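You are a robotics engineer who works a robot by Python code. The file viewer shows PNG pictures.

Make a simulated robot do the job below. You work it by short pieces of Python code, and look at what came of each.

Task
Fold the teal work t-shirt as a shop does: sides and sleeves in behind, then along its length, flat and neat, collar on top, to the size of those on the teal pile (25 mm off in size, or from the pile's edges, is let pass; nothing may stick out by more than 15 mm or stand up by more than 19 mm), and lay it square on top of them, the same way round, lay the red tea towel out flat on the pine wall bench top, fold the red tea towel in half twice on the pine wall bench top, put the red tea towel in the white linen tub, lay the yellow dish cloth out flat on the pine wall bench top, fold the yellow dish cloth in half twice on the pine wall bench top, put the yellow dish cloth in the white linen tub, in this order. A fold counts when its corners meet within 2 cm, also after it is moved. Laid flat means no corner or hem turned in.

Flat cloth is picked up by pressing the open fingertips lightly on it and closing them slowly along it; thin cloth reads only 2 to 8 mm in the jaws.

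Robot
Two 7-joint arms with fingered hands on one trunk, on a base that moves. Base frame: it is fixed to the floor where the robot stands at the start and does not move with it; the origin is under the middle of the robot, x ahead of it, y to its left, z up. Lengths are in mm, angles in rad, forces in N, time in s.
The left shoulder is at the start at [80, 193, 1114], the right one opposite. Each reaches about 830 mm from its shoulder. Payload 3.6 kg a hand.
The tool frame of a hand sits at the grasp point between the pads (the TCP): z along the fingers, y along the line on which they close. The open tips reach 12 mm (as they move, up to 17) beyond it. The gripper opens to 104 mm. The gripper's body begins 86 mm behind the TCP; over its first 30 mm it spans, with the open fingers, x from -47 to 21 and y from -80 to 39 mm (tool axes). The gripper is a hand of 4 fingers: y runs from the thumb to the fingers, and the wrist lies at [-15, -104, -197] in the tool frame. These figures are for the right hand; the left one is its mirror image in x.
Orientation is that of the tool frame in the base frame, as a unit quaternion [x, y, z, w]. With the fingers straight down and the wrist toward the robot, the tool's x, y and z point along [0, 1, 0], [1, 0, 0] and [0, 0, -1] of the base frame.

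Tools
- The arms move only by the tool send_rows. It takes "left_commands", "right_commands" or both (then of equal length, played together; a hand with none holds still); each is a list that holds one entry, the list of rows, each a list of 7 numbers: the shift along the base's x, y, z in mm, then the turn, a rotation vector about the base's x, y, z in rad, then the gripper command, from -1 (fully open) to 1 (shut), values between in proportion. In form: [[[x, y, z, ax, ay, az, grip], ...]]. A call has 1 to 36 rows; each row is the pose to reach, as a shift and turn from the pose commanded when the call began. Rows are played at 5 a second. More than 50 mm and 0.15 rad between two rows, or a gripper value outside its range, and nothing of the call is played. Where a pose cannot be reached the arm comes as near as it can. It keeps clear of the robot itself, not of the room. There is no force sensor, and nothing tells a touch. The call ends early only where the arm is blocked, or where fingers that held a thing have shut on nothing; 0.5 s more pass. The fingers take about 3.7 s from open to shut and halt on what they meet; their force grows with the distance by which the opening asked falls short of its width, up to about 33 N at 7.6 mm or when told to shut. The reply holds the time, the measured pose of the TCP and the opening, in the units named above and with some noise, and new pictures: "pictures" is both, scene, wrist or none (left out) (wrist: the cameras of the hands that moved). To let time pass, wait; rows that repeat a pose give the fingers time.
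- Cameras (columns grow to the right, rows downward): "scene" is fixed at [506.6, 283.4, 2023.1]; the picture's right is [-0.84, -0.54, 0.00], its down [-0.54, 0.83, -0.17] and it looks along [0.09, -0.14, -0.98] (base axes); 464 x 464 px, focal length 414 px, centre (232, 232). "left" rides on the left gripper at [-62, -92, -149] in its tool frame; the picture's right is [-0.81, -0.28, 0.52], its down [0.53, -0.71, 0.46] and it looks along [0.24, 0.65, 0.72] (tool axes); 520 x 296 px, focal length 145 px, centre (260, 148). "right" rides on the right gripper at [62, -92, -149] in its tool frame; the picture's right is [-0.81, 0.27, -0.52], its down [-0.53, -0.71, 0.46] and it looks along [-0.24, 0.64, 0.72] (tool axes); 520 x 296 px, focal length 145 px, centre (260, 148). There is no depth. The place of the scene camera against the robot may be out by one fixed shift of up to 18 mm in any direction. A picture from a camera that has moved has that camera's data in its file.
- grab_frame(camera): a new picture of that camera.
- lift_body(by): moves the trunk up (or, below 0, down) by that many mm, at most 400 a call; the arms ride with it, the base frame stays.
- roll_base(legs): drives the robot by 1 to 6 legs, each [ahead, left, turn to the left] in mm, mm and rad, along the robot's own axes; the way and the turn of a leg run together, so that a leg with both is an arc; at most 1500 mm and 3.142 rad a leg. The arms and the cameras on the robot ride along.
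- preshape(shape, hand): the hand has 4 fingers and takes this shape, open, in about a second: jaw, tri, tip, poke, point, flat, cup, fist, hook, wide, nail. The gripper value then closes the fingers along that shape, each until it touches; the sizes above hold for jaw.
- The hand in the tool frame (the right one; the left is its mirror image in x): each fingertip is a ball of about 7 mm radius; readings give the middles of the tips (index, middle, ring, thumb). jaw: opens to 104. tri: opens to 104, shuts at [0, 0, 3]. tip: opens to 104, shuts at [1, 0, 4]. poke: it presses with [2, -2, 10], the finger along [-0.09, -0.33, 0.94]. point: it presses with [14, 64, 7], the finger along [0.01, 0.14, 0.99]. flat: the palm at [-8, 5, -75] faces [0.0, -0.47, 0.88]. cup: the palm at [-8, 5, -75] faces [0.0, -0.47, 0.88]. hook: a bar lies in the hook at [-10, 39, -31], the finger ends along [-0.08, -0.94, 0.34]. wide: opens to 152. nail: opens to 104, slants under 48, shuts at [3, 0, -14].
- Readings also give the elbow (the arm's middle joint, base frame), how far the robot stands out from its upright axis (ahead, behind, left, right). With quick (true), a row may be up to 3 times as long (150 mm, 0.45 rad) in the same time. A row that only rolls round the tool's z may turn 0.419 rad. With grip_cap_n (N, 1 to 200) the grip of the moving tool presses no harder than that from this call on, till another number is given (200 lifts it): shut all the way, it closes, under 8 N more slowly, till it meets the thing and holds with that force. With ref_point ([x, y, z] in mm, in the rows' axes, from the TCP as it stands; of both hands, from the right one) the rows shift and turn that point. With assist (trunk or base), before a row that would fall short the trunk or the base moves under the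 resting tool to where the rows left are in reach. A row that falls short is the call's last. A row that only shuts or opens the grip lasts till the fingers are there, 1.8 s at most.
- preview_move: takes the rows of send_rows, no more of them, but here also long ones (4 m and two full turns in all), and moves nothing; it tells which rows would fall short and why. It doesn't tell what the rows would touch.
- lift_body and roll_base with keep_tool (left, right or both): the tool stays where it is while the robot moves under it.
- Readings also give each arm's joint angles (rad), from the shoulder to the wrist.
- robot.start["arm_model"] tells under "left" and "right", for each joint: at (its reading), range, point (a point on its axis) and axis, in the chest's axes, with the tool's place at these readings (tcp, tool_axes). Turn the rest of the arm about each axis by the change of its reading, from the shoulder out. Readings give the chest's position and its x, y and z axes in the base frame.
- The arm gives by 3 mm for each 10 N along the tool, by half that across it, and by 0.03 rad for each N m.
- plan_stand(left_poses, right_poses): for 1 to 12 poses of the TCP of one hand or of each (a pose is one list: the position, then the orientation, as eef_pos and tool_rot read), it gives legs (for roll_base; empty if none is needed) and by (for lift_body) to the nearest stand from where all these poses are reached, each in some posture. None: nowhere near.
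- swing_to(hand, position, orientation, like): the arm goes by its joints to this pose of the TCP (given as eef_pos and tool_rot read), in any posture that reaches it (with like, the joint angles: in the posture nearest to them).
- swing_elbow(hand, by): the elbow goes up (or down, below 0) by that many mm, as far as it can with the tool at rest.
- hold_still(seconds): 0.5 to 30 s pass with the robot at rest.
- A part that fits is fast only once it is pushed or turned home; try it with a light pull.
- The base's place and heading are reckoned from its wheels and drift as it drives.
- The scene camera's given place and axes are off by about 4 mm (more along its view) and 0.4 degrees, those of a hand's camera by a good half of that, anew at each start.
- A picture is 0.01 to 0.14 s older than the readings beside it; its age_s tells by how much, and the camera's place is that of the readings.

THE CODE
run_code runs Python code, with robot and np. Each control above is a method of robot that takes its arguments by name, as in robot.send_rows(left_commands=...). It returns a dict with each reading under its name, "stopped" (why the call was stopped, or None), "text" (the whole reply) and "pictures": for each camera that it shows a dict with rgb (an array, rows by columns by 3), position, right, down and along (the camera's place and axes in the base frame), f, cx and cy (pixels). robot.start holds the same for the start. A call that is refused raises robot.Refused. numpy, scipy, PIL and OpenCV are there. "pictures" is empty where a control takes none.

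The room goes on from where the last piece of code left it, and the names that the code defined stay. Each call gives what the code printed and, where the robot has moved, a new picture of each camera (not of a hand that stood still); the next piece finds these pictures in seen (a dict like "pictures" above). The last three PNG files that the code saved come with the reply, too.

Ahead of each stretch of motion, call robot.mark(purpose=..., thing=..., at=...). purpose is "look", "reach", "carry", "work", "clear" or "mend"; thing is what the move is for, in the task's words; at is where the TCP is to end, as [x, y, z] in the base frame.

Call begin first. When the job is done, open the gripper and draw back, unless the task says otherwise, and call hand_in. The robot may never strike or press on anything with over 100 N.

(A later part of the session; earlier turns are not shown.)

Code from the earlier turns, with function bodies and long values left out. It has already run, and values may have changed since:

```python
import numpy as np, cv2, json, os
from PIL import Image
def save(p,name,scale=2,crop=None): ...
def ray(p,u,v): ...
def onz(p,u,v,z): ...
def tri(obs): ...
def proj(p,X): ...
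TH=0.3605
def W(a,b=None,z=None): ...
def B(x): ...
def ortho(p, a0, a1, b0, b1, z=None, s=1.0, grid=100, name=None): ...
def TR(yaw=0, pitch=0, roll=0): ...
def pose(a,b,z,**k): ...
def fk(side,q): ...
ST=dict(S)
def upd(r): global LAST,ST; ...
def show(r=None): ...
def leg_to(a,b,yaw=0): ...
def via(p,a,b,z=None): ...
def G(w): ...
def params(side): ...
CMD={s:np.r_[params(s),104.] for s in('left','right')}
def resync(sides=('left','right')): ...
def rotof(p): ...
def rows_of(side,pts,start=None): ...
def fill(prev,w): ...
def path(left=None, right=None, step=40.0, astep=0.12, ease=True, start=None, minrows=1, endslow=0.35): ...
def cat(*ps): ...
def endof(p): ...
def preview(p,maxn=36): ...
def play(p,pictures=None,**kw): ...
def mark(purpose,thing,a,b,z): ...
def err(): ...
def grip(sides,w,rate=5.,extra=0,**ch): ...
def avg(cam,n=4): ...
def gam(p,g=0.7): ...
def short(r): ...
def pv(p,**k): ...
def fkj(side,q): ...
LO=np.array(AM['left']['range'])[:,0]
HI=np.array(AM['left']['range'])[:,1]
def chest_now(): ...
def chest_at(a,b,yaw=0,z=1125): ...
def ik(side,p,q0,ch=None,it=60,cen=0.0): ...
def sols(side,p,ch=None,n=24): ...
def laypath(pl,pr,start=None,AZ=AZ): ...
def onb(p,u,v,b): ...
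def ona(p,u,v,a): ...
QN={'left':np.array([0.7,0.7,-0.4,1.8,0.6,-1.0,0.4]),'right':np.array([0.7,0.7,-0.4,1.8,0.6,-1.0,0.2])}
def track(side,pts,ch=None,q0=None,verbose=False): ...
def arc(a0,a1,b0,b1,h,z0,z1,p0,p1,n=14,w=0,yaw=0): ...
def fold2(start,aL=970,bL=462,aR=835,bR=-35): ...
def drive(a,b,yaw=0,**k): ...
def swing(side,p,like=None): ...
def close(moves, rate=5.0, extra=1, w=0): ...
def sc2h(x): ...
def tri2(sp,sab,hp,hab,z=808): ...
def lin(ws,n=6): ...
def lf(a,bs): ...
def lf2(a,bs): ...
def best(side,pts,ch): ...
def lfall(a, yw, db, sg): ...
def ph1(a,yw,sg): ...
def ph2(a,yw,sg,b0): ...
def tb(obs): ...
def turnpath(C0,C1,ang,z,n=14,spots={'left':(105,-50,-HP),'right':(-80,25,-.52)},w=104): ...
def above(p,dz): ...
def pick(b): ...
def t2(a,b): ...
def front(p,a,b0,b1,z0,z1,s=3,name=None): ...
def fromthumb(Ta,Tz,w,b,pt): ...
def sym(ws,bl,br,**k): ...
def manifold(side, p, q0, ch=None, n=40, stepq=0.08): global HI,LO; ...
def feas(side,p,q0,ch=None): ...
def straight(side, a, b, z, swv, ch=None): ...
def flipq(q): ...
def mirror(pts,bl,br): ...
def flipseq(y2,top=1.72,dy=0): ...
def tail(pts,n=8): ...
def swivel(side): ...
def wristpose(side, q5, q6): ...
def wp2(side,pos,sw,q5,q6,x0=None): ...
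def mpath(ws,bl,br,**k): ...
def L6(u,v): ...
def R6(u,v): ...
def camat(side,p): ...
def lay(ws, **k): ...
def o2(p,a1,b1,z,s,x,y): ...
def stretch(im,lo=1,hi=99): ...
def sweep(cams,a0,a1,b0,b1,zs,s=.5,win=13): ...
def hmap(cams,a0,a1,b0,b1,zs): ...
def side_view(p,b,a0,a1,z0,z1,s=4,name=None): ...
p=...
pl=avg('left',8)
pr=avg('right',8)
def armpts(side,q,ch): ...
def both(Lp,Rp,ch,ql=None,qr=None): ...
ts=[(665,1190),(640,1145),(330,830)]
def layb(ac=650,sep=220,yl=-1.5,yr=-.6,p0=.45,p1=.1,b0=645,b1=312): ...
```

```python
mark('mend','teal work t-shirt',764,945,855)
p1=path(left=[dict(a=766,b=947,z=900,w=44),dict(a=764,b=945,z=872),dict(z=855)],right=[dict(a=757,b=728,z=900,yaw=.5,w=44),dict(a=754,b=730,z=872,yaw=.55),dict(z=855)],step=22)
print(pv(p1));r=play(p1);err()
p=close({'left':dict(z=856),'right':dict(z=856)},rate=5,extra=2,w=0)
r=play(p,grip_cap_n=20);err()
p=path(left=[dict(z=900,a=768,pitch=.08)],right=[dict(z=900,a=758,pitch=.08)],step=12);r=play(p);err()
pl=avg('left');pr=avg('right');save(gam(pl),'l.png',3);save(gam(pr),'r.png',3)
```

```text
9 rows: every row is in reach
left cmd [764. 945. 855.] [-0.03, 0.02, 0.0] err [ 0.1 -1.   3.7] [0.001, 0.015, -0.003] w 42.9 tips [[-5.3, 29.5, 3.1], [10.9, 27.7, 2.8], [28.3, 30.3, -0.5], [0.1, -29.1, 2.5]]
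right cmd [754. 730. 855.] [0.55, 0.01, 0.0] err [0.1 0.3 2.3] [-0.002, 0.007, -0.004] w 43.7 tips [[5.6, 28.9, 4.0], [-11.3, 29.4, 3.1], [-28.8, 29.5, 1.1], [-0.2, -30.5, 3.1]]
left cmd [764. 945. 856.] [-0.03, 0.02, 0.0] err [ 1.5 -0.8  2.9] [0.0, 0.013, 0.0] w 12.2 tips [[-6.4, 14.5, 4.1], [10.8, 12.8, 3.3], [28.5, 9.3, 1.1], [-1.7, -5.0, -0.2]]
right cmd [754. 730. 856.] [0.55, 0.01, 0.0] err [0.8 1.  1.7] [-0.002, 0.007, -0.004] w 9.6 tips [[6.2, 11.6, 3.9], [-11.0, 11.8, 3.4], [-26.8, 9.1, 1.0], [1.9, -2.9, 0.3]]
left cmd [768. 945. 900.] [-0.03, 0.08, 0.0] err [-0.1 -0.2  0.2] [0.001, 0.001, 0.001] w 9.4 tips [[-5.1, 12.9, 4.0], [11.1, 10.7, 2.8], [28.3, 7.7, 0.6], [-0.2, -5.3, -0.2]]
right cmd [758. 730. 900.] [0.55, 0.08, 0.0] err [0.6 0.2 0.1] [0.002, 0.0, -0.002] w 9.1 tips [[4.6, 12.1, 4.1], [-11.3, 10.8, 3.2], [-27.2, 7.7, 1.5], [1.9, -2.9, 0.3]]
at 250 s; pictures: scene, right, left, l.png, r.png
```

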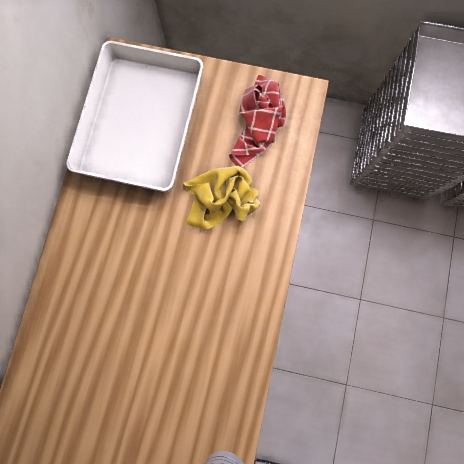

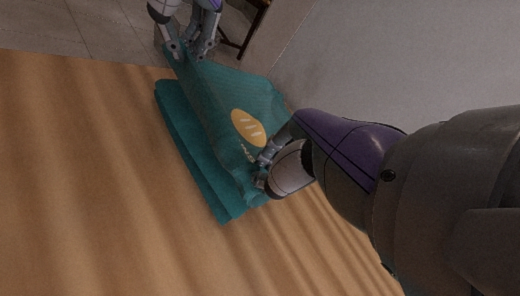

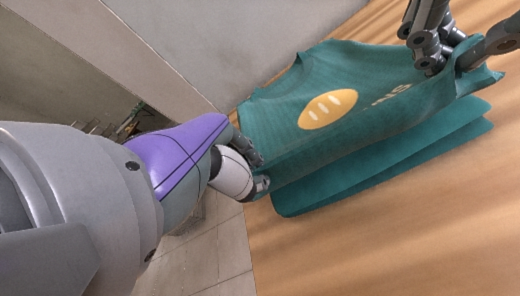

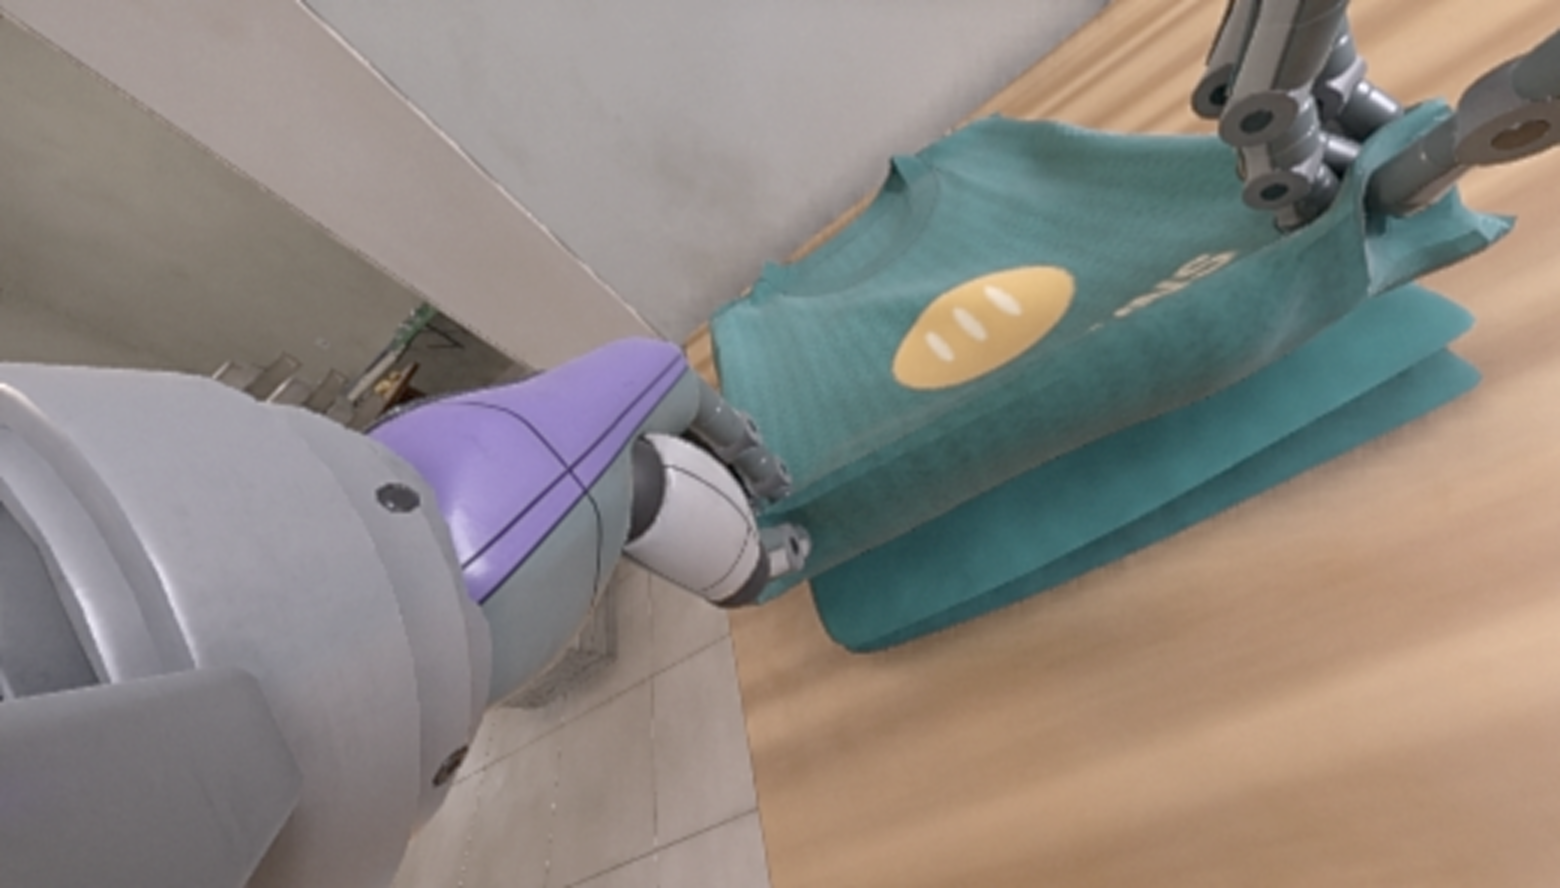

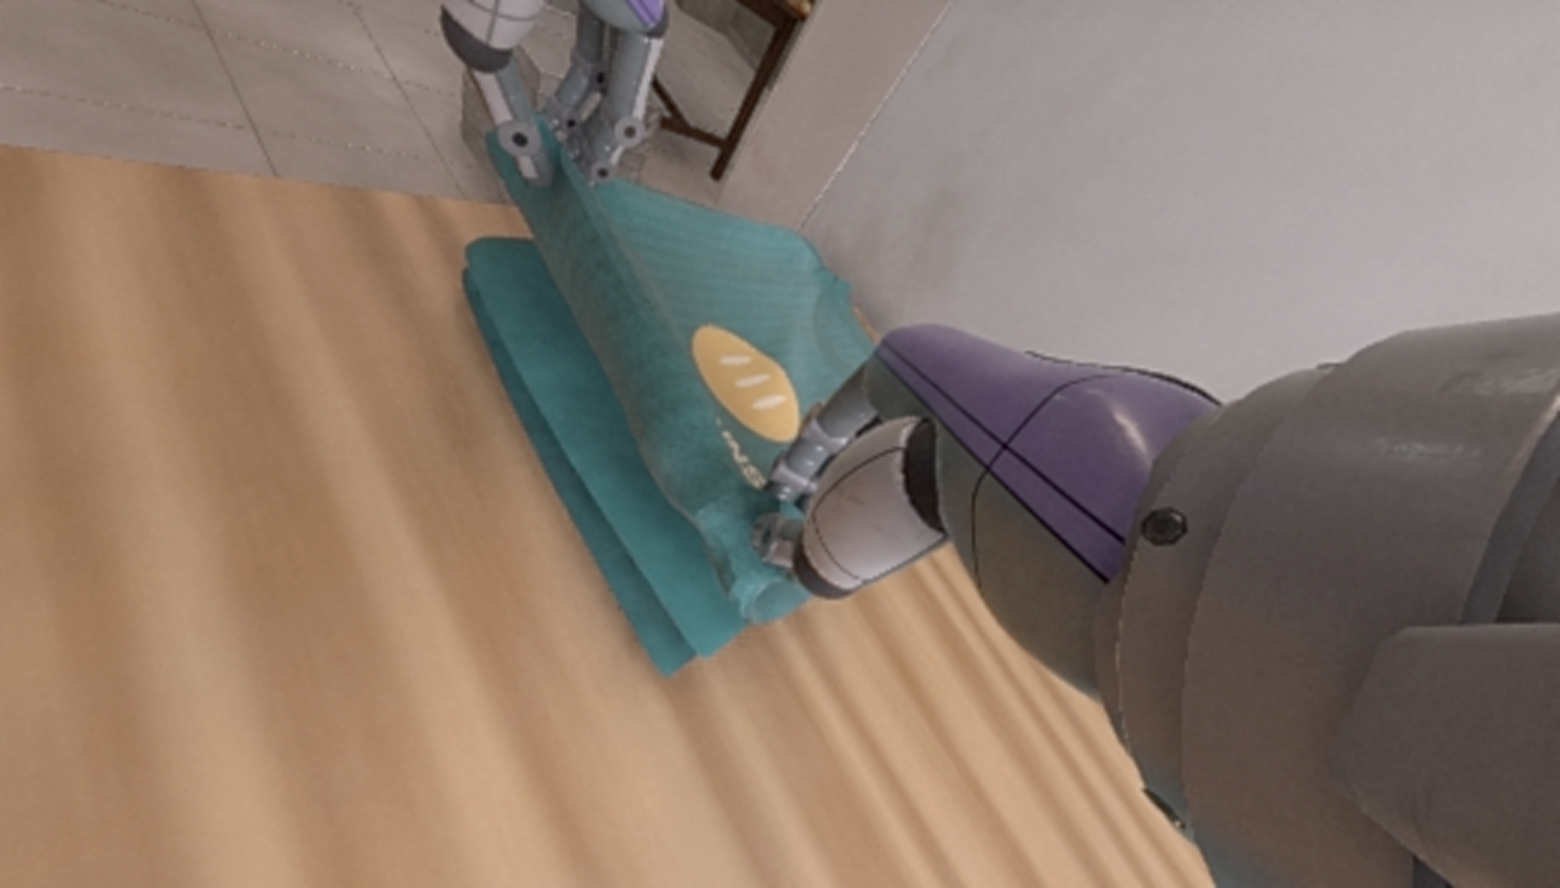

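```python
def hands_on(c,th,z,pt,sep=215,dr=.58,rp=0):
    n=np.array([-np.sin(th),np.cos(th)]);l=np.array(c)+n*sep/2;r_=np.array(c)-n*sep/2
    return (l[0],l[1],z,th+.02,pt,0,0),(r_[0],r_[1],z,th+dr,pt+rp,0,0)
def layth(th,c1=(665,315),dr=.8,p0=.4):
    d=np.array([np.cos(th),np.sin(th)]);c1=np.array(c1,float)
    H=[hands_on(c1-d*s,th,z,pt,dr=dr) for s,z,pt in[(340,1205,p0),(315,1135,p0),(0,830,.1)]]
    return lin([h[0] for h in H],3),lin([h[1] for h in H],3)
qL=np.array(ST['left_joint angles']);qR=np.array(ST['right_joint angles']);print(qL,qR)
res=[]
for th in(-1.5,):
 for a in (130,170,210):
  for b in (700,760,820):
   for h in(-.6,-.8,-1.0):
    o=both(*layth(th),chest_at(a,b,h,1145),qL,qR);res.append((max(o[1])>1,-min(o[3]),(th,a,b,h),o))
for r_ in sorted(res,key=lambda r:r[:2])[:8]:print(r_[2],*r_[3])
```

```text
[ 2.1  0.8 -1.7  2.2  0.7 -1.4  1.6] [ 2.3  1.  -2.   2.2  1.  -0.8  0.9]
(-1.5, 170, 820, -1.0) err [0.0, 0.0] marg [0.6, 0.21] gap 215 [[1.8, 1.6, -0.6, 1.7, 2.0, -1.2, -0.2], [2.8, -0.2, -1.2, 1.8, 1.2, -1.8, 1.7], [1.7, 0.4, -0.8, 0.6, 1.3, -0.9, -0.5], [1.7, 0.2, -1.4, 1.4, 0.6, -1.1, 0.9]]
(-1.5, 210, 820, -1.0) err [0.0, 0.0] marg [0.49, 0.17] gap 215 [[1.8, 1.7, -0.6, 1.9, 2.0, -1.2, -0.1], [2.8, -0.1, -1.2, 2.0, 1.3, -1.8, 1.8], [1.6, 0.5, -0.9, 0.9, 1.2, -0.9, -0.3], [1.7, 0.4, -1.4, 1.5, 0.6, -1.1, 1.0]]
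(-1.5, 210, 820, -0.8) err [0.0, 0.0] marg [0.39, 0.12] gap 215 [[1.9, 1.3, -0.6, 1.8, 1.8, -1.3, -0.0], [2.8, 0.1, -1.3, 2.1, 1.4, -1.9, 1.9], [1.8, 0.1, -0.9, 0.4, 1.2, -0.9, -0.6], [1.7, 0.7, -1.4, 1.7, 0.6, -1.1, 1.1]]
(-1.5, 170, 760, -0.8) err [0.0, 0.0] marg [0.65, 0.11] gap 215 [[1.8, 1.4, -0.5, 1.7, 2.0, -1.4, -0.3], [2.9, -0.2, -1.3, 1.8, 1.3, -1.9, 1.9], [1.7, 0.3, -0.8, 0.7, 1.2, -0.9, -0.6], [1.7, 0.5, -1.4, 1.7, 0.5, -1.2, 1.2]]
(-1.5, 170, 760, -1.0) err [0.0, 0.0] marg [0.63, 0.09] gap 215 [[1.9, 1.8, -0.7, 1.7, 2.2, -1.3, -0.4], [2.9, -0.3, -1.2, 1.7, 1.3, -1.8, 1.8], [1.6, 0.7, -0.9, 1.1, 1.3, -0.9, -0.3], [1.7, 0.2, -1.5, 1.5, 0.6, -1.2, 1.1]]
(-1.5, 210, 760, -1.0) err [0.0, 0.0] marg [0.47, 0.06] gap 215 [[2.0, 1.9, -0.8, 1.9, 2.2, -1.2, -0.3], [2.9, -0.2, -1.2, 1.9, 1.4, -1.8, 1.9], [1.5, 0.8, -1.0, 1.3, 1.2, -0.9, -0.1], [1.7, 0.4, -1.5, 1.7, 0.5, -1.2, 1.2]]
(-1.5, 210, 760, -0.8) err [0.0, 0.0] marg [0.52, 0.05] gap 215 [[1.8, 1.5, -0.5, 1.9, 2.0, -1.3, -0.2], [2.9, -0.1, -1.2, 2.0, 1.5, -1.9, 2.0], [1.6, 0.4, -0.9, 1.0, 1.1, -0.9, -0.3], [1.7, 0.6, -1.5, 1.9, 0.5, -1.3, 1.3]]
(-1.5, 170, 700, -0.6) err [0.0, 0.0] marg [0.56, 0.03] gap 215 [[1.9, 1.2, -0.5, 1.6, 2.0, -1.4, -0.3], [2.9, -0.2, -1.3, 1.8, 1.5, -2.0, 2.0], [1.7, 0.2, -0.9, 0.7, 1.3, -1.0, -0.6], [1.7, 0.7, -1.5, 2.0, 0.5, -1.4, 1.5]]
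at 250 s; pictures: none, as the robot has not moved
```

```python
def base_ab():
    x,y,h=ST['robot x, y, heading'];b=B([x,y,0]);return np.array([b[0],b[1],h-TH])
def retarget(p,S_from,S_to):
    # pose p as the robot at S_from holds it -> the same relative pose at S_to
    p=np.array(p,float);d=p[:2]-S_from[:2];w=S_to[2]-S_from[2];c,s=np.cos(w),np.sin(w)
    p[:2]=np.array(S_to[:2])+[c*d[0]-s*d[1],s*d[0]+c*d[1]];p[3]+=w;return p
S1=np.array([170,820,-.95]);S0=base_ab()
Lp,Rp=layth(-1.5);Ls=retarget(Lp[0],S1,S0);Rs=retarget(Rp[0],S1,S0);print(Ls,Rs)
l1,r1=hands_on((815,845),-.03,1020,.25,dr=.58);l2,r2=hands_on((820,900),-.12,1160,.4,dr=.62)
p=path(left=[l1,l2,Ls],right=[r1,r2,Rs],step=30);print(pv(p))
p2=path(left=[retarget(x,S1,S0) for x in Lp[[3,6]]],right=[retarget(x,S1,S0) for x in Rp[[3,6]]],start=endof(p));print(pv(cat(p,p2)))
```

```text
[ 745.8 1224.3 1205.    -0.6    0.4    0.     0. ] [ 628.7 1044.1 1205.     0.2    0.4    0.     0. ]
22 rows: right hand would fall short: row 16, 17, 18, 19, 20, 21, 22 (row 16: the arm would meet the robot's body; short by 6.0 mm and 0.0 rad; no clear posture reaches the last pose from here; it does with the base -100.0 mm ahead and 0.0
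37 rows: right hand would fall short: row 16, 17, 18, 19, 20, 21, 22, 23, 24 (row 16: the arm would meet the robot's body; short by 6.0 mm and 0.0 rad; another posture of the arm reaches the last pose; with assist the robot looks for a pla
at 250 s; pictures: scene
```

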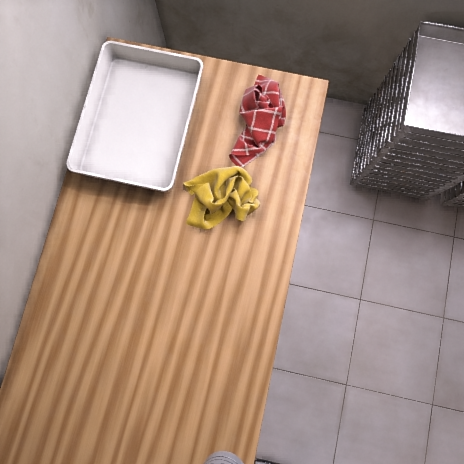

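```python
for S1,th in [((120,890,-.95),-1.5),((100,930,-1.0),-1.5),((140,940,-1.05),-1.5),((120,890,-.95),-1.4),((160,960,-1.1),-1.45)]:
    S1=np.array(S1,float);Lp,Rp=layth(th,dr=.75,p0=.3);Ls=retarget(Lp[0],S1,S0);Rs=retarget(Rp[0],S1,S0)
    p=path(left=[l1,l2,Ls],right=[r1,r2,Rs],step=30)
    p2=path(left=[retarget(x,S1,S0) for x in Lp[[3,5]]],right=[retarget(x,S1,S0) for x in Rp[[3,5]]],start=endof(p))
    print(S1,th,Ls[:4],Rs[:4],pv(cat(p,p2))[:230])
```

```text
[120.  890.   -0.9] -1.5 [ 831.8 1222.  1205.    -0.6] [ 714.6 1041.7 1205.     0.2] 32 rows: right hand would fall short: row 21 (row 21: the arm would meet the robot's body; short by 11.0 mm and 0.017 rad; another posture of the arm reaches the last pose; with assist the robot looks for a place from which the ro
[100. 930.  -1.] -1.5 [ 857.3 1243.6 1205.    -0.5] [ 749.3 1057.7 1205.     0.2] 32 rows: left hand would fall short: row 31, 32 (row 31: the arm is stretched; short by 4.0 mm and 0.0 rad; the last pose is in reach with the trunk moved by -150.0 mm; with assist the robot looks for a place from which the rows a
[140.  940.   -1.1] -1.5 [ 825.  1233.1 1205.    -0.5] [ 726.4 1042.  1205.     0.3] 32 rows: every row is in reach
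[120.  890.   -0.9] -1.4 [ 805.5 1198.  1205.    -0.5] [ 706.9 1006.9 1205.     0.3] 31 rows: right hand would fall short: row 17, 18, 19, 20, 21 (row 17: the arm would meet the robot's body; short by 8.0 mm and 0.017 rad; another posture of the arm reaches the last pose; with assist the robot looks for a place fr
[160.  960.   -1.1] -1.45 [ 802.1 1219.6 1205.    -0.4] [ 723.  1019.7 1205.     0.4] 31 rows: every row is in reach
at 250 s; pictures: scene
```

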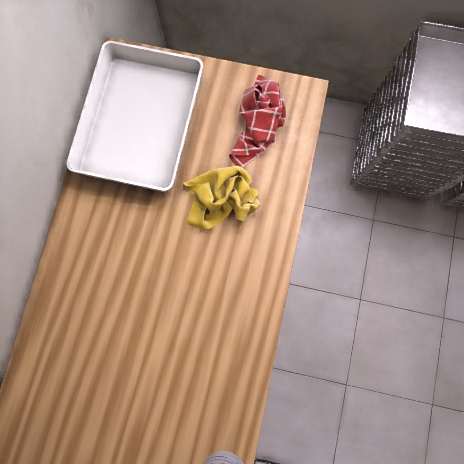

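```python
S1=np.array([140,940,-1.05]);THL=-1.5;Lp,Rp=layth(THL,dr=.75,p0=.3);Ls=retarget(Lp[0],S1,S0);Rs=retarget(Rp[0],S1,S0)
l2,r2=hands_on((830,870),-.08,1170,.3,dr=.62)
p=path(left=[l1,l2,Ls],right=[r1,r2,Rs],step=28);print(pv(p))
mark('mend','teal work t-shirt',*Ls[:3])
r=play(p);show()
pl=avg('left');pr=avg('right');save(gam(pl),'l.png',2);save(gam(pr),'r.png',2)
```

```text
23 rows: every row is in reach
left abz [ 824.1 1232.9 1204.4] w 7.3 y [0.86, -0.42, 0.3] z [0.27, -0.13, -0.96] q [2.43, 1.28, -1.22, 1.46, 1.79, -1.32, -0.18] elb [ 462.6 1337.8 1182. ]
right abz [ 727.1 1042.2 1204.5] w 9.1 y [0.92, 0.25, 0.3] z [0.29, 0.08, -0.95] q [2.54, -0.09, -1.22, 1.6, 1.07, -1.7, 1.34] elb [ 618.2  712.8 1274. ]
base ab [270.9 858.4] head -0.026 chest [ 328.8  856.7 1145. ] travel [-368.0, 168.0] t 256.2 stopped None
at 256 s; pictures: scene, right, left, l.png, r.png
```

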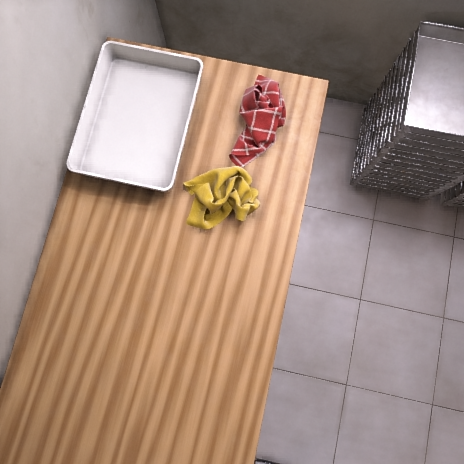

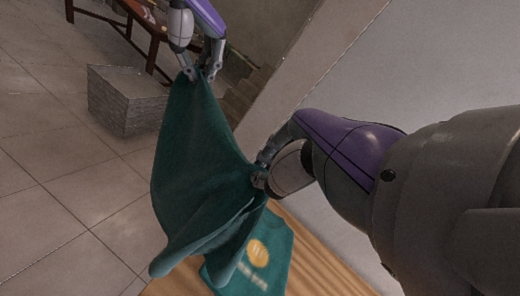

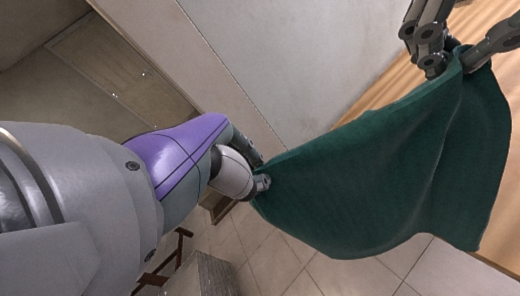

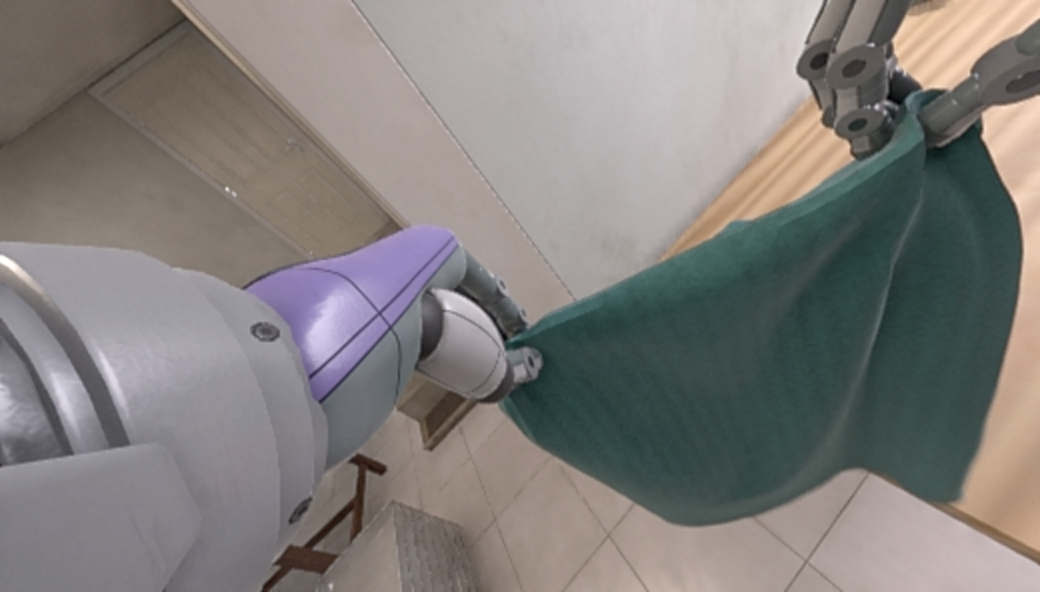

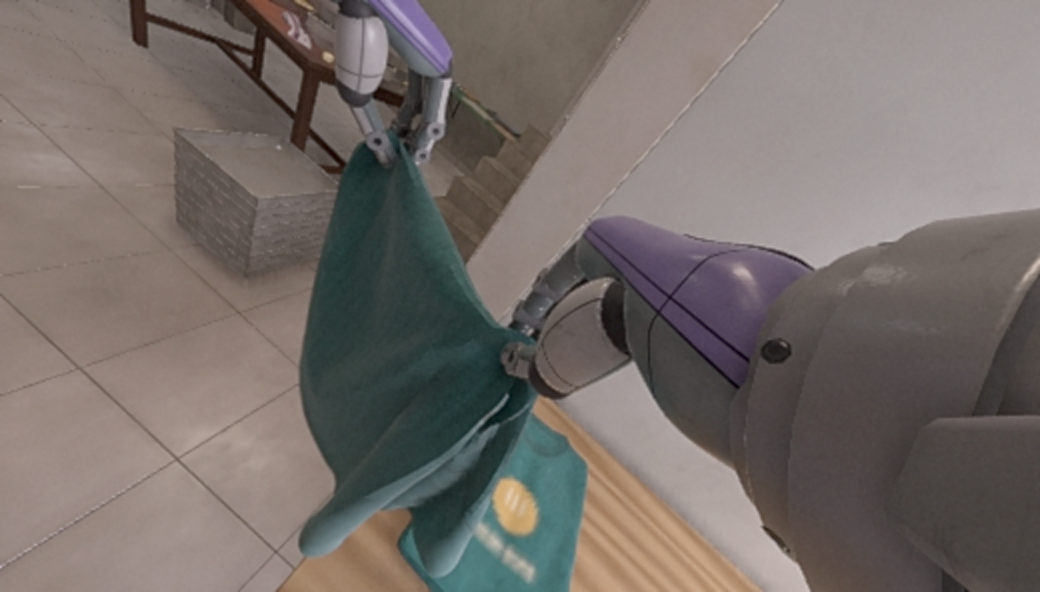

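```python
print('hem R corner',tb([(pl,480,250),(pr,153,275)]))
mark('mend','teal work t-shirt',*Lp[0][:3])
r=drive(*S1);show()
ps=avg('scene');pl=avg('left');pr=avg('right');save(gam(ps),'s.png',2);save(gam(pl),'l.png',2);save(gam(pr),'r.png',2)
```

```text
hem R corner (array([ 674.8, 1056.7,  836.3]), [2.1, 2.1])
left abz [ 746.4  663.8 1204.6] w 3.9 y [0.08, -0.95, 0.3] z [0.03, -0.29, -0.96] q [2.43, 1.28, -1.22, 1.45, 1.79, -1.32, -0.19] elb [ 648.7 1026.1 1182. ]
right abz [ 532.7  648.4 1204.8] w 9.1 y [0.7, -0.65, 0.29] z [0.21, -0.2, -0.96] q [2.42, -0.14, -1.1, 1.6, 0.94, -1.82, 1.26] elb [ 212.2  568.7 1243. ]
base ab [140.1 947.6] head -1.05 chest [ 167.7  892.1 1145.2] travel [-368.0, 168.0] t 260.7 stopped None
at 261 s; pictures: scene, right, left, s.png, l.png, r.png
```

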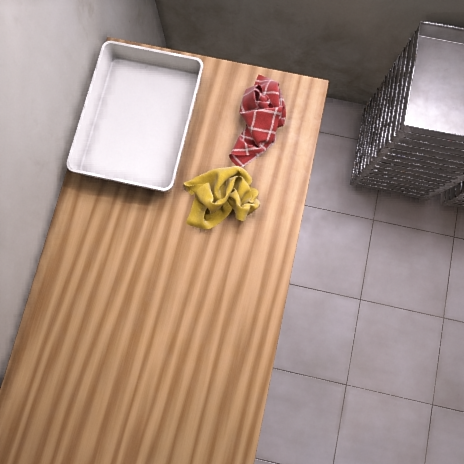

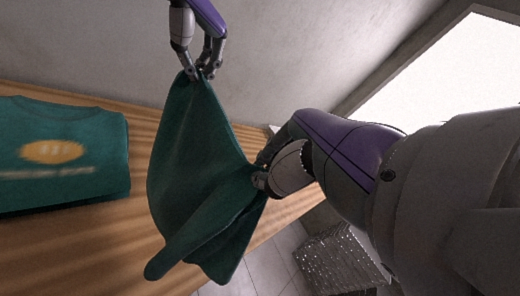

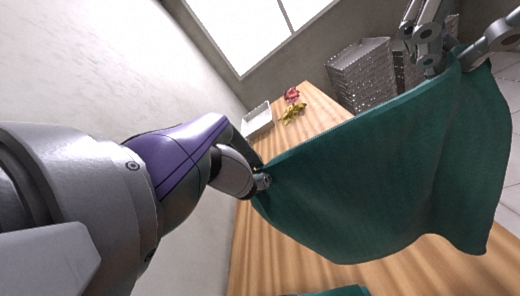

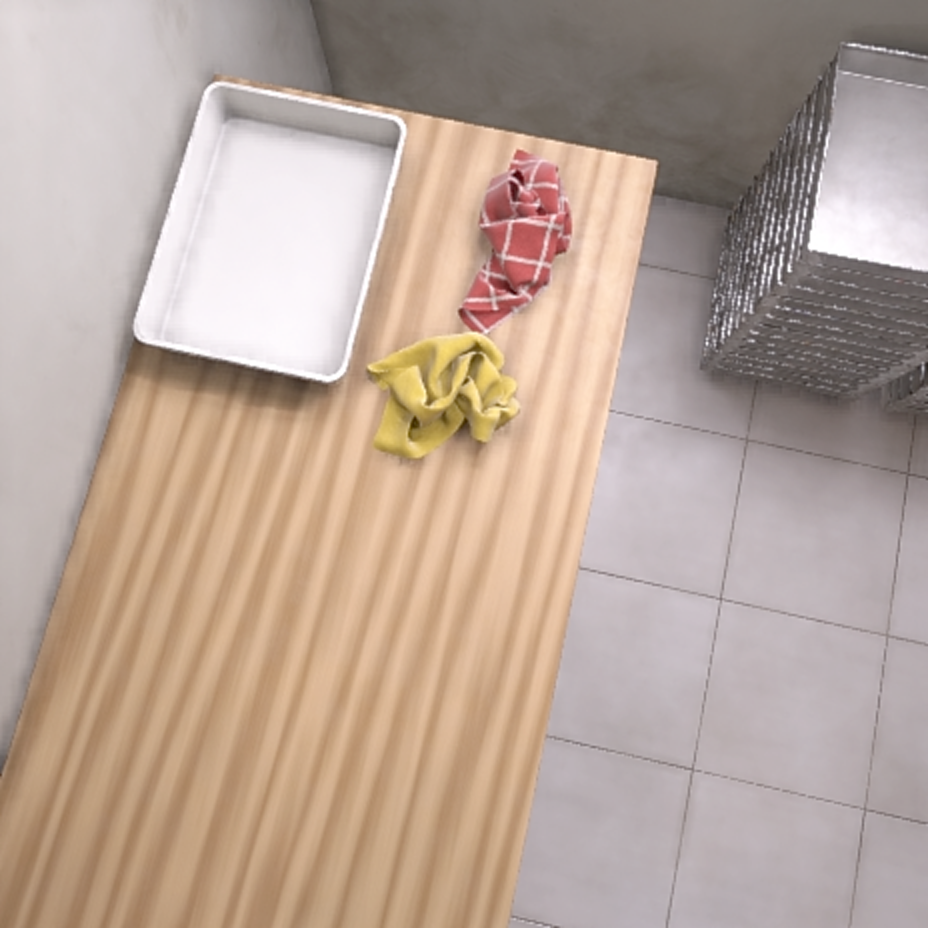

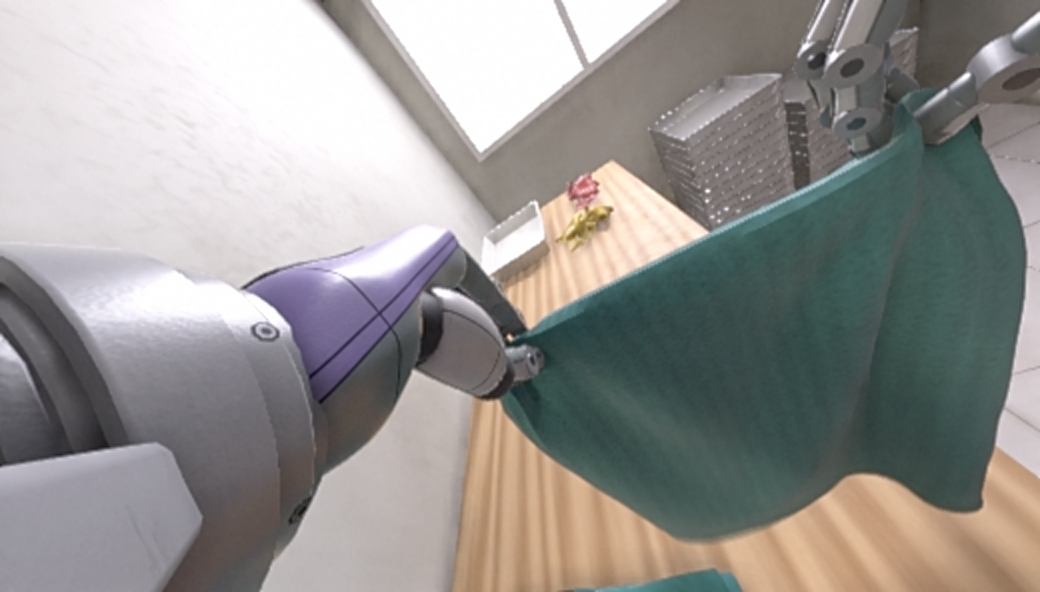

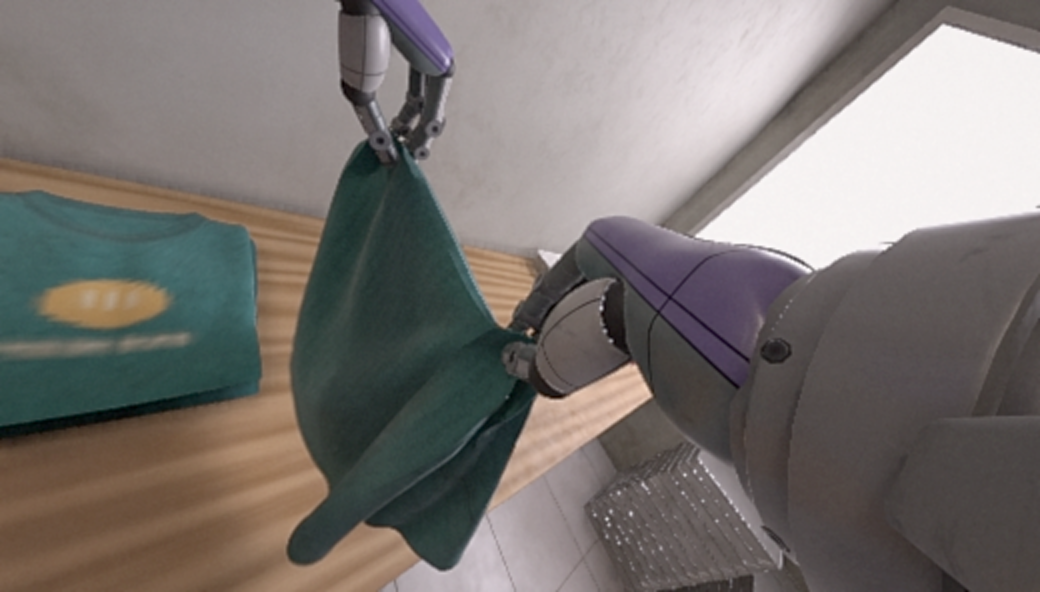

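```python
d=np.array([np.cos(THL),np.sin(THL)]);c1=np.array([668,300.])
H=[hands_on(c1-d*s,THL,z,pt,sep=218,dr=dr) for s,z,pt,dr in[(338,1160,.28,.65),(255,1070,.25,.5),(140,955,.22,.4),(0,828,.2,.35)]]
p=path(left=[h[0] for h in H],right=[h[1] for h in H],step=26);print(pv(p))
mark('mend','teal work t-shirt',*H[-1][0][:3])
r=play(p,assist='trunk');show()
ps=avg('scene');pl=avg('left');pr=avg('right');ortho(gam(ps),380,1000,-150,660,z=810,s=1.6,grid=50,name='s.png');save(gam(pl),'l.png',2);save(gam(pr),'r.png',2)
```

```text
22 rows: left hand would fall short: row 16, 17, 18, 19, 20, 21, 22 (row 16: the arm is stretched; short by 4.0 mm and 0.0 rad; no clear posture reaches the last pose from here; it does with the base 100.0 mm ahead and 0.0 to the left and  | right hand would fall short: row 21, 22 (row 21: the arm is stretched; short by 9.0 mm and 0.0 rad; the last pose is in reach with the trunk moved by -50.0 mm; with assist the robot looks for a place from which the rows are in rea
left abz [772.2 364.3 877.6] w 3.9 y [0.09, -0.98, 0.2] z [0.02, -0.2, -0.98] q [2.6, 0.35, -1.28, 0.24, 1.69, -1.16, -0.57] elb [586.4 710.8 966. ]
right abz [556.7 331.7 862.7] w 7.3 y [0.41, -0.89, 0.2] z [0.09, -0.18, -0.98] q [2.61, 0.04, -1.48, 1.07, 0.99, -1.42, 1.13] elb [203.1 479.2 967. ]
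base ab [140.  947.7] head -1.05 chest [197.8 839.8 894.6] travel [-118.0, 418.0] t 273.8 stopped None
at 274 s; pictures: scene, right, left, s.png, l.png, r.png
```

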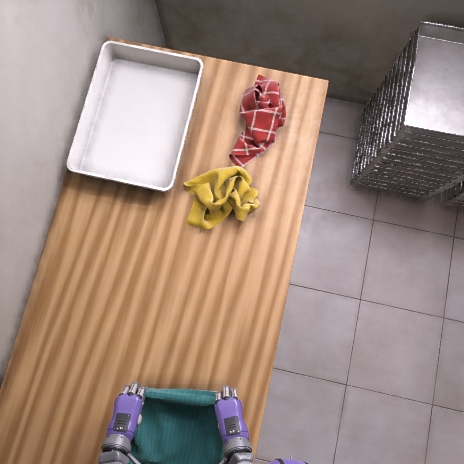

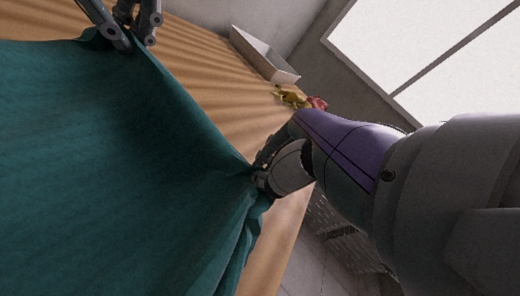

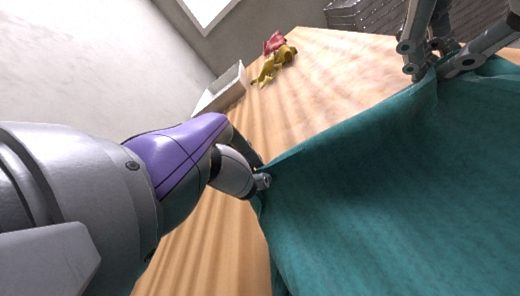

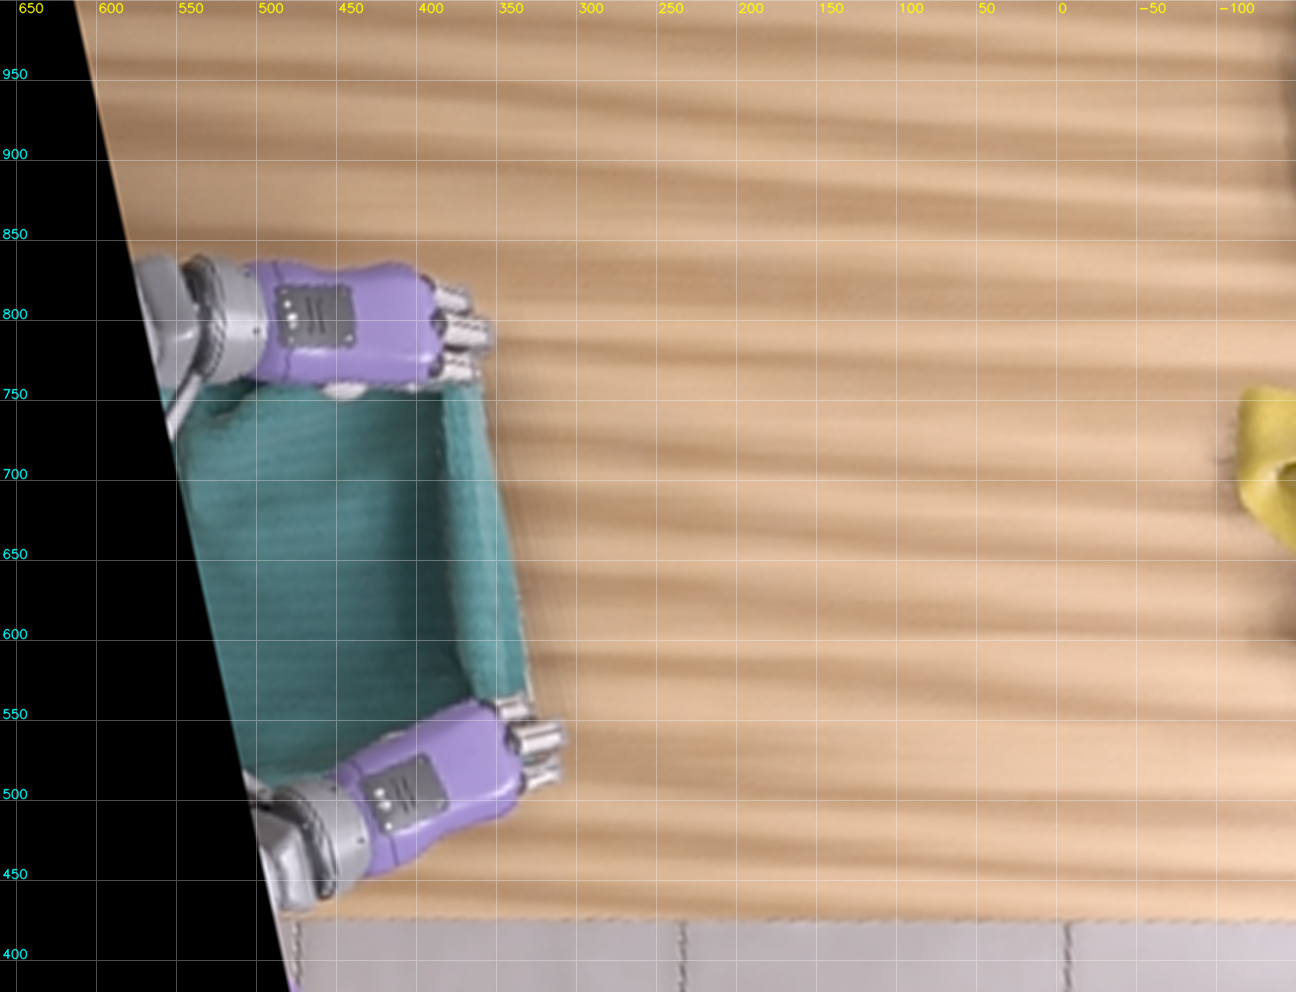

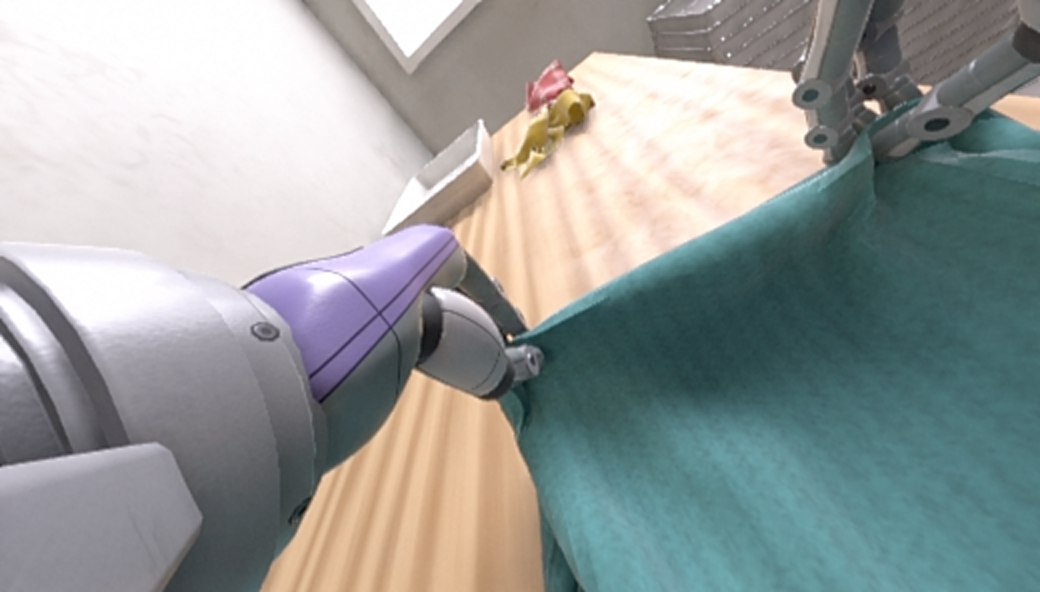

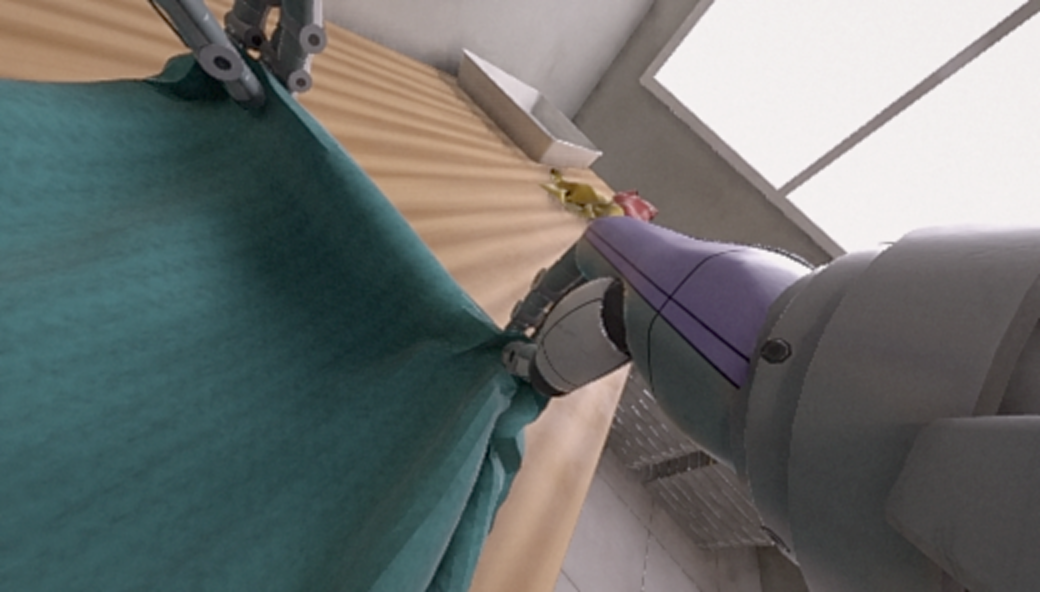

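```python
resync();print(CMD)
p=path(left=[dict(a=772,b=362,z=832)],right=[dict(a=556,b=349,z=830,yaw=-1.2)],step=14);print(pv(p))
mark('mend','teal work t-shirt',772,285,832)
r=play(p);show()
S=base_ab();r=drive(S[0],S[1]-77,S[2]);show()
ps=avg('scene');ortho(gam(ps),380,1000,-150,660,z=810,s=1.6,grid=50,name='s.png')
```

```text
{'left': array([772.2, 364.3, 877.6,  -1.5,   0.2,   0. ,   0. ]), 'right': array([556.7, 331.7, 862.7,  -1.1,   0.2,   0. ,   0. ])}
5 rows: every row is in reach
left abz [772.2 362.6 832.2] w 3.9 y [0.09, -0.97, 0.2] z [0.02, -0.2, -0.98] q [2.48, 0.5, -1.28, 0.57, 1.65, -1.07, -0.42] elb [622.1 740.1 928. ]
right abz [555.7 348.9 830.2] w 4.9 y [0.35, -0.91, 0.2] z [0.08, -0.18, -0.98] q [2.56, 0.04, -1.5, 1.17, 0.94, -1.48, 1.27] elb [204.8 475.3 952. ]
base ab [140.  947.7] head -1.05 chest [197.8 839.8 894.6] travel [-118.0, 418.0] t 275.3 stopped None
left abz [772.1 286.  831.7] w 3.9 y [0.09, -0.97, 0.2] z [0.02, -0.2, -0.98] q [2.48, 0.5, -1.28, 0.56, 1.65, -1.07, -0.42] elb [622.3 664.2 928. ]
right abz [556.  272.8 830.1] w 4.9 y [0.35, -0.91, 0.2] z [0.08, -0.18, -0.98] q [2.57, 0.04, -1.5, 1.16, 0.94, -1.47, 1.27] elb [205.  399.3 952. ]
base ab [137.7 868.3] head -1.048 chest [198.3 763.9 894.6] travel [-118.0, 418.0] t 276.7 stopped None
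at 277 s; pictures: scene, right, left, s.png
```

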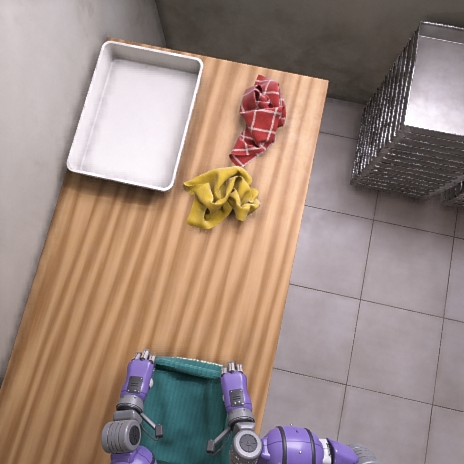

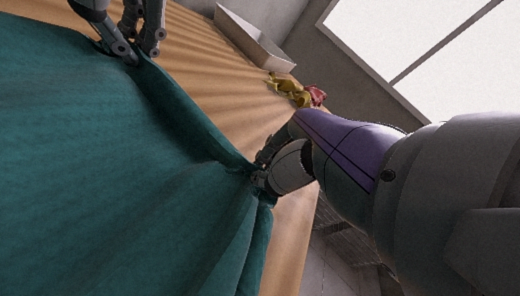

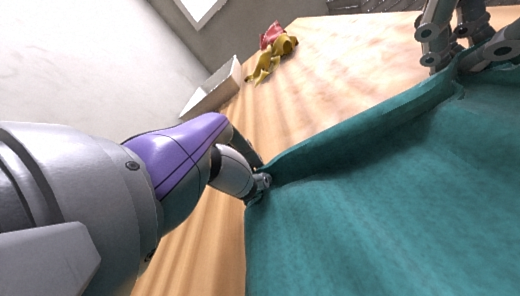

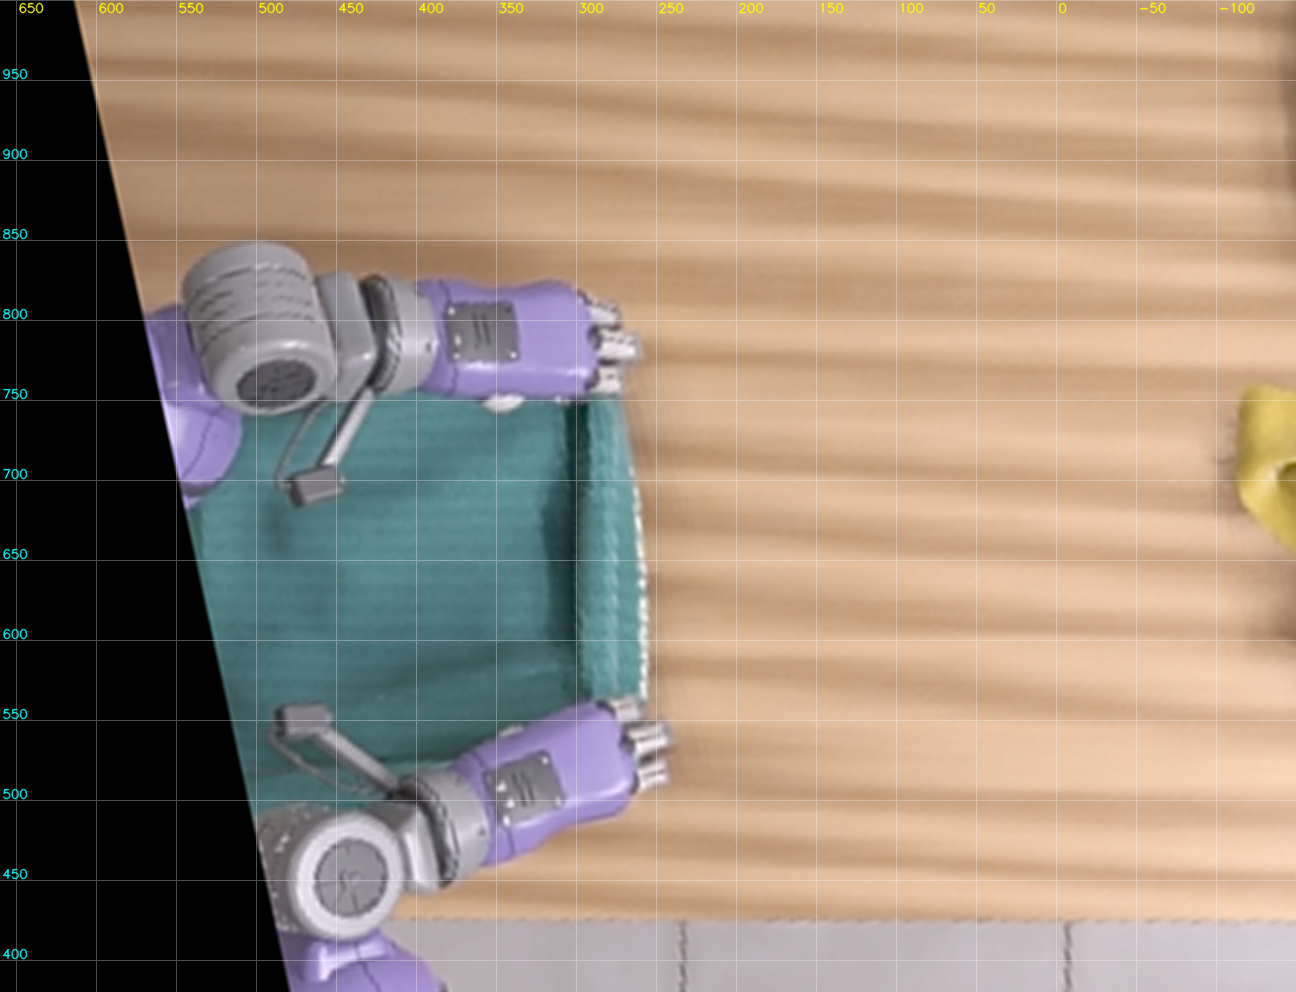

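```python
mark('clear','teal work t-shirt',772,280,1060)
p=close({'left':dict(b=279,z=836),'right':dict(a=559,b=262,z=834)},rate=10,extra=1,w=44)
r=play(p)
r=upd(robot.lift_body(by=235));resync();show()
ps=avg('scene');ortho(gam(ps),380,1000,-150,660,z=810,s=1.6,grid=50,name='s.png')
def hemarc(b0=620,b1=-50,zt=1075,al=760,ar=515,yl=-1.5,yr=1.5):
    m=(b0+b1)/2;pts=[(b0,814),(m+95,zt),(m-95,zt),(b1,825)]
    return lin([(al,b,z,yl,.015,0,0) for b,z in pts],3),lin([(ar,b,z,yr,.015,0,0) for b,z in pts],3)
Lp,Rp=hemarc()
for a in(140,180,220):
    for b in(400,470,540): print(a,b,*both(Lp[:4],Rp[:4],chest_at(a,b,0,1130))[:6],'|',b-250,*both(Lp[6:],Rp[6:],chest_at(a,b-250,0,1130))[:6])
```

```text
left abz [ 743.4  327.5 1219. ] w 43.2 y [0.06, -0.92, 0.38] z [0.12, -0.37, -0.92] q [2.48, 0.36, -1.11, 0.3, 1.54, -1.11, -0.55] elb [ 556.4  696.5 1239. ]
right abz [ 558.5  261.7 1068.4] w 43.4 y [0.36, -0.91, 0.2] z [0.08, -0.18, -0.98] q [2.12, -0.24, -0.82, 0.63, 0.3, -1.4, 0.8] elb [ 242.5  493.1 1141. ]
base ab [137.7 867.9] head -1.048 chest [ 169.3  814.2 1131.6] travel [-353.0, 183.0] t 281.8 stopped None
140 400 err [0.0, 0.0] marg [0.39, 0.38] gap 192 | 150 err [39.0, 0.0] marg [0.0, 0.23] gap 217
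140 470 err [0.0, 0.0] marg [0.3, 0.28] gap 225 | 220 err [121.0, 0.0] marg [0.0, 0.26] gap 235
140 540 err [22.0, 0.0] marg [0.01, 0.25] gap 232 | 290 err [209.0, 0.0] marg [0.14, 0.31] gap 229
180 400 err [0.0, 0.0] marg [0.44, 0.24] gap 219 | 150 err [0.0, 0.0] marg [0.15, 0.08] gap 245
180 470 err [0.0, 0.0] marg [0.47, 0.14] gap 245 | 220 err [38.0, 0.0] marg [0.0, 0.11] gap 245
180 540 err [0.0, 0.0] marg [0.25, 0.1] gap 245 | 290 err [168.0, 0.0] marg [0.0, 0.17] gap 245
220 400 err [0.0, 0.0] marg [0.47, 0.11] gap 238 | 150 err [0.0, 28.0] marg [0.3, 0.0] gap 225
220 470 err [0.0, 0.0] marg [0.52, 0.0] gap 245 | 220 err [8.0, 13.0] marg [0.0, 0.0] gap 236
220 540 err [0.0, 17.0] marg [0.37, 0.0] gap 233 | 290 err [209.0, 0.0] marg [0.08, 0.03] gap 245
at 282 s; pictures: scene, right, left, s.png
```

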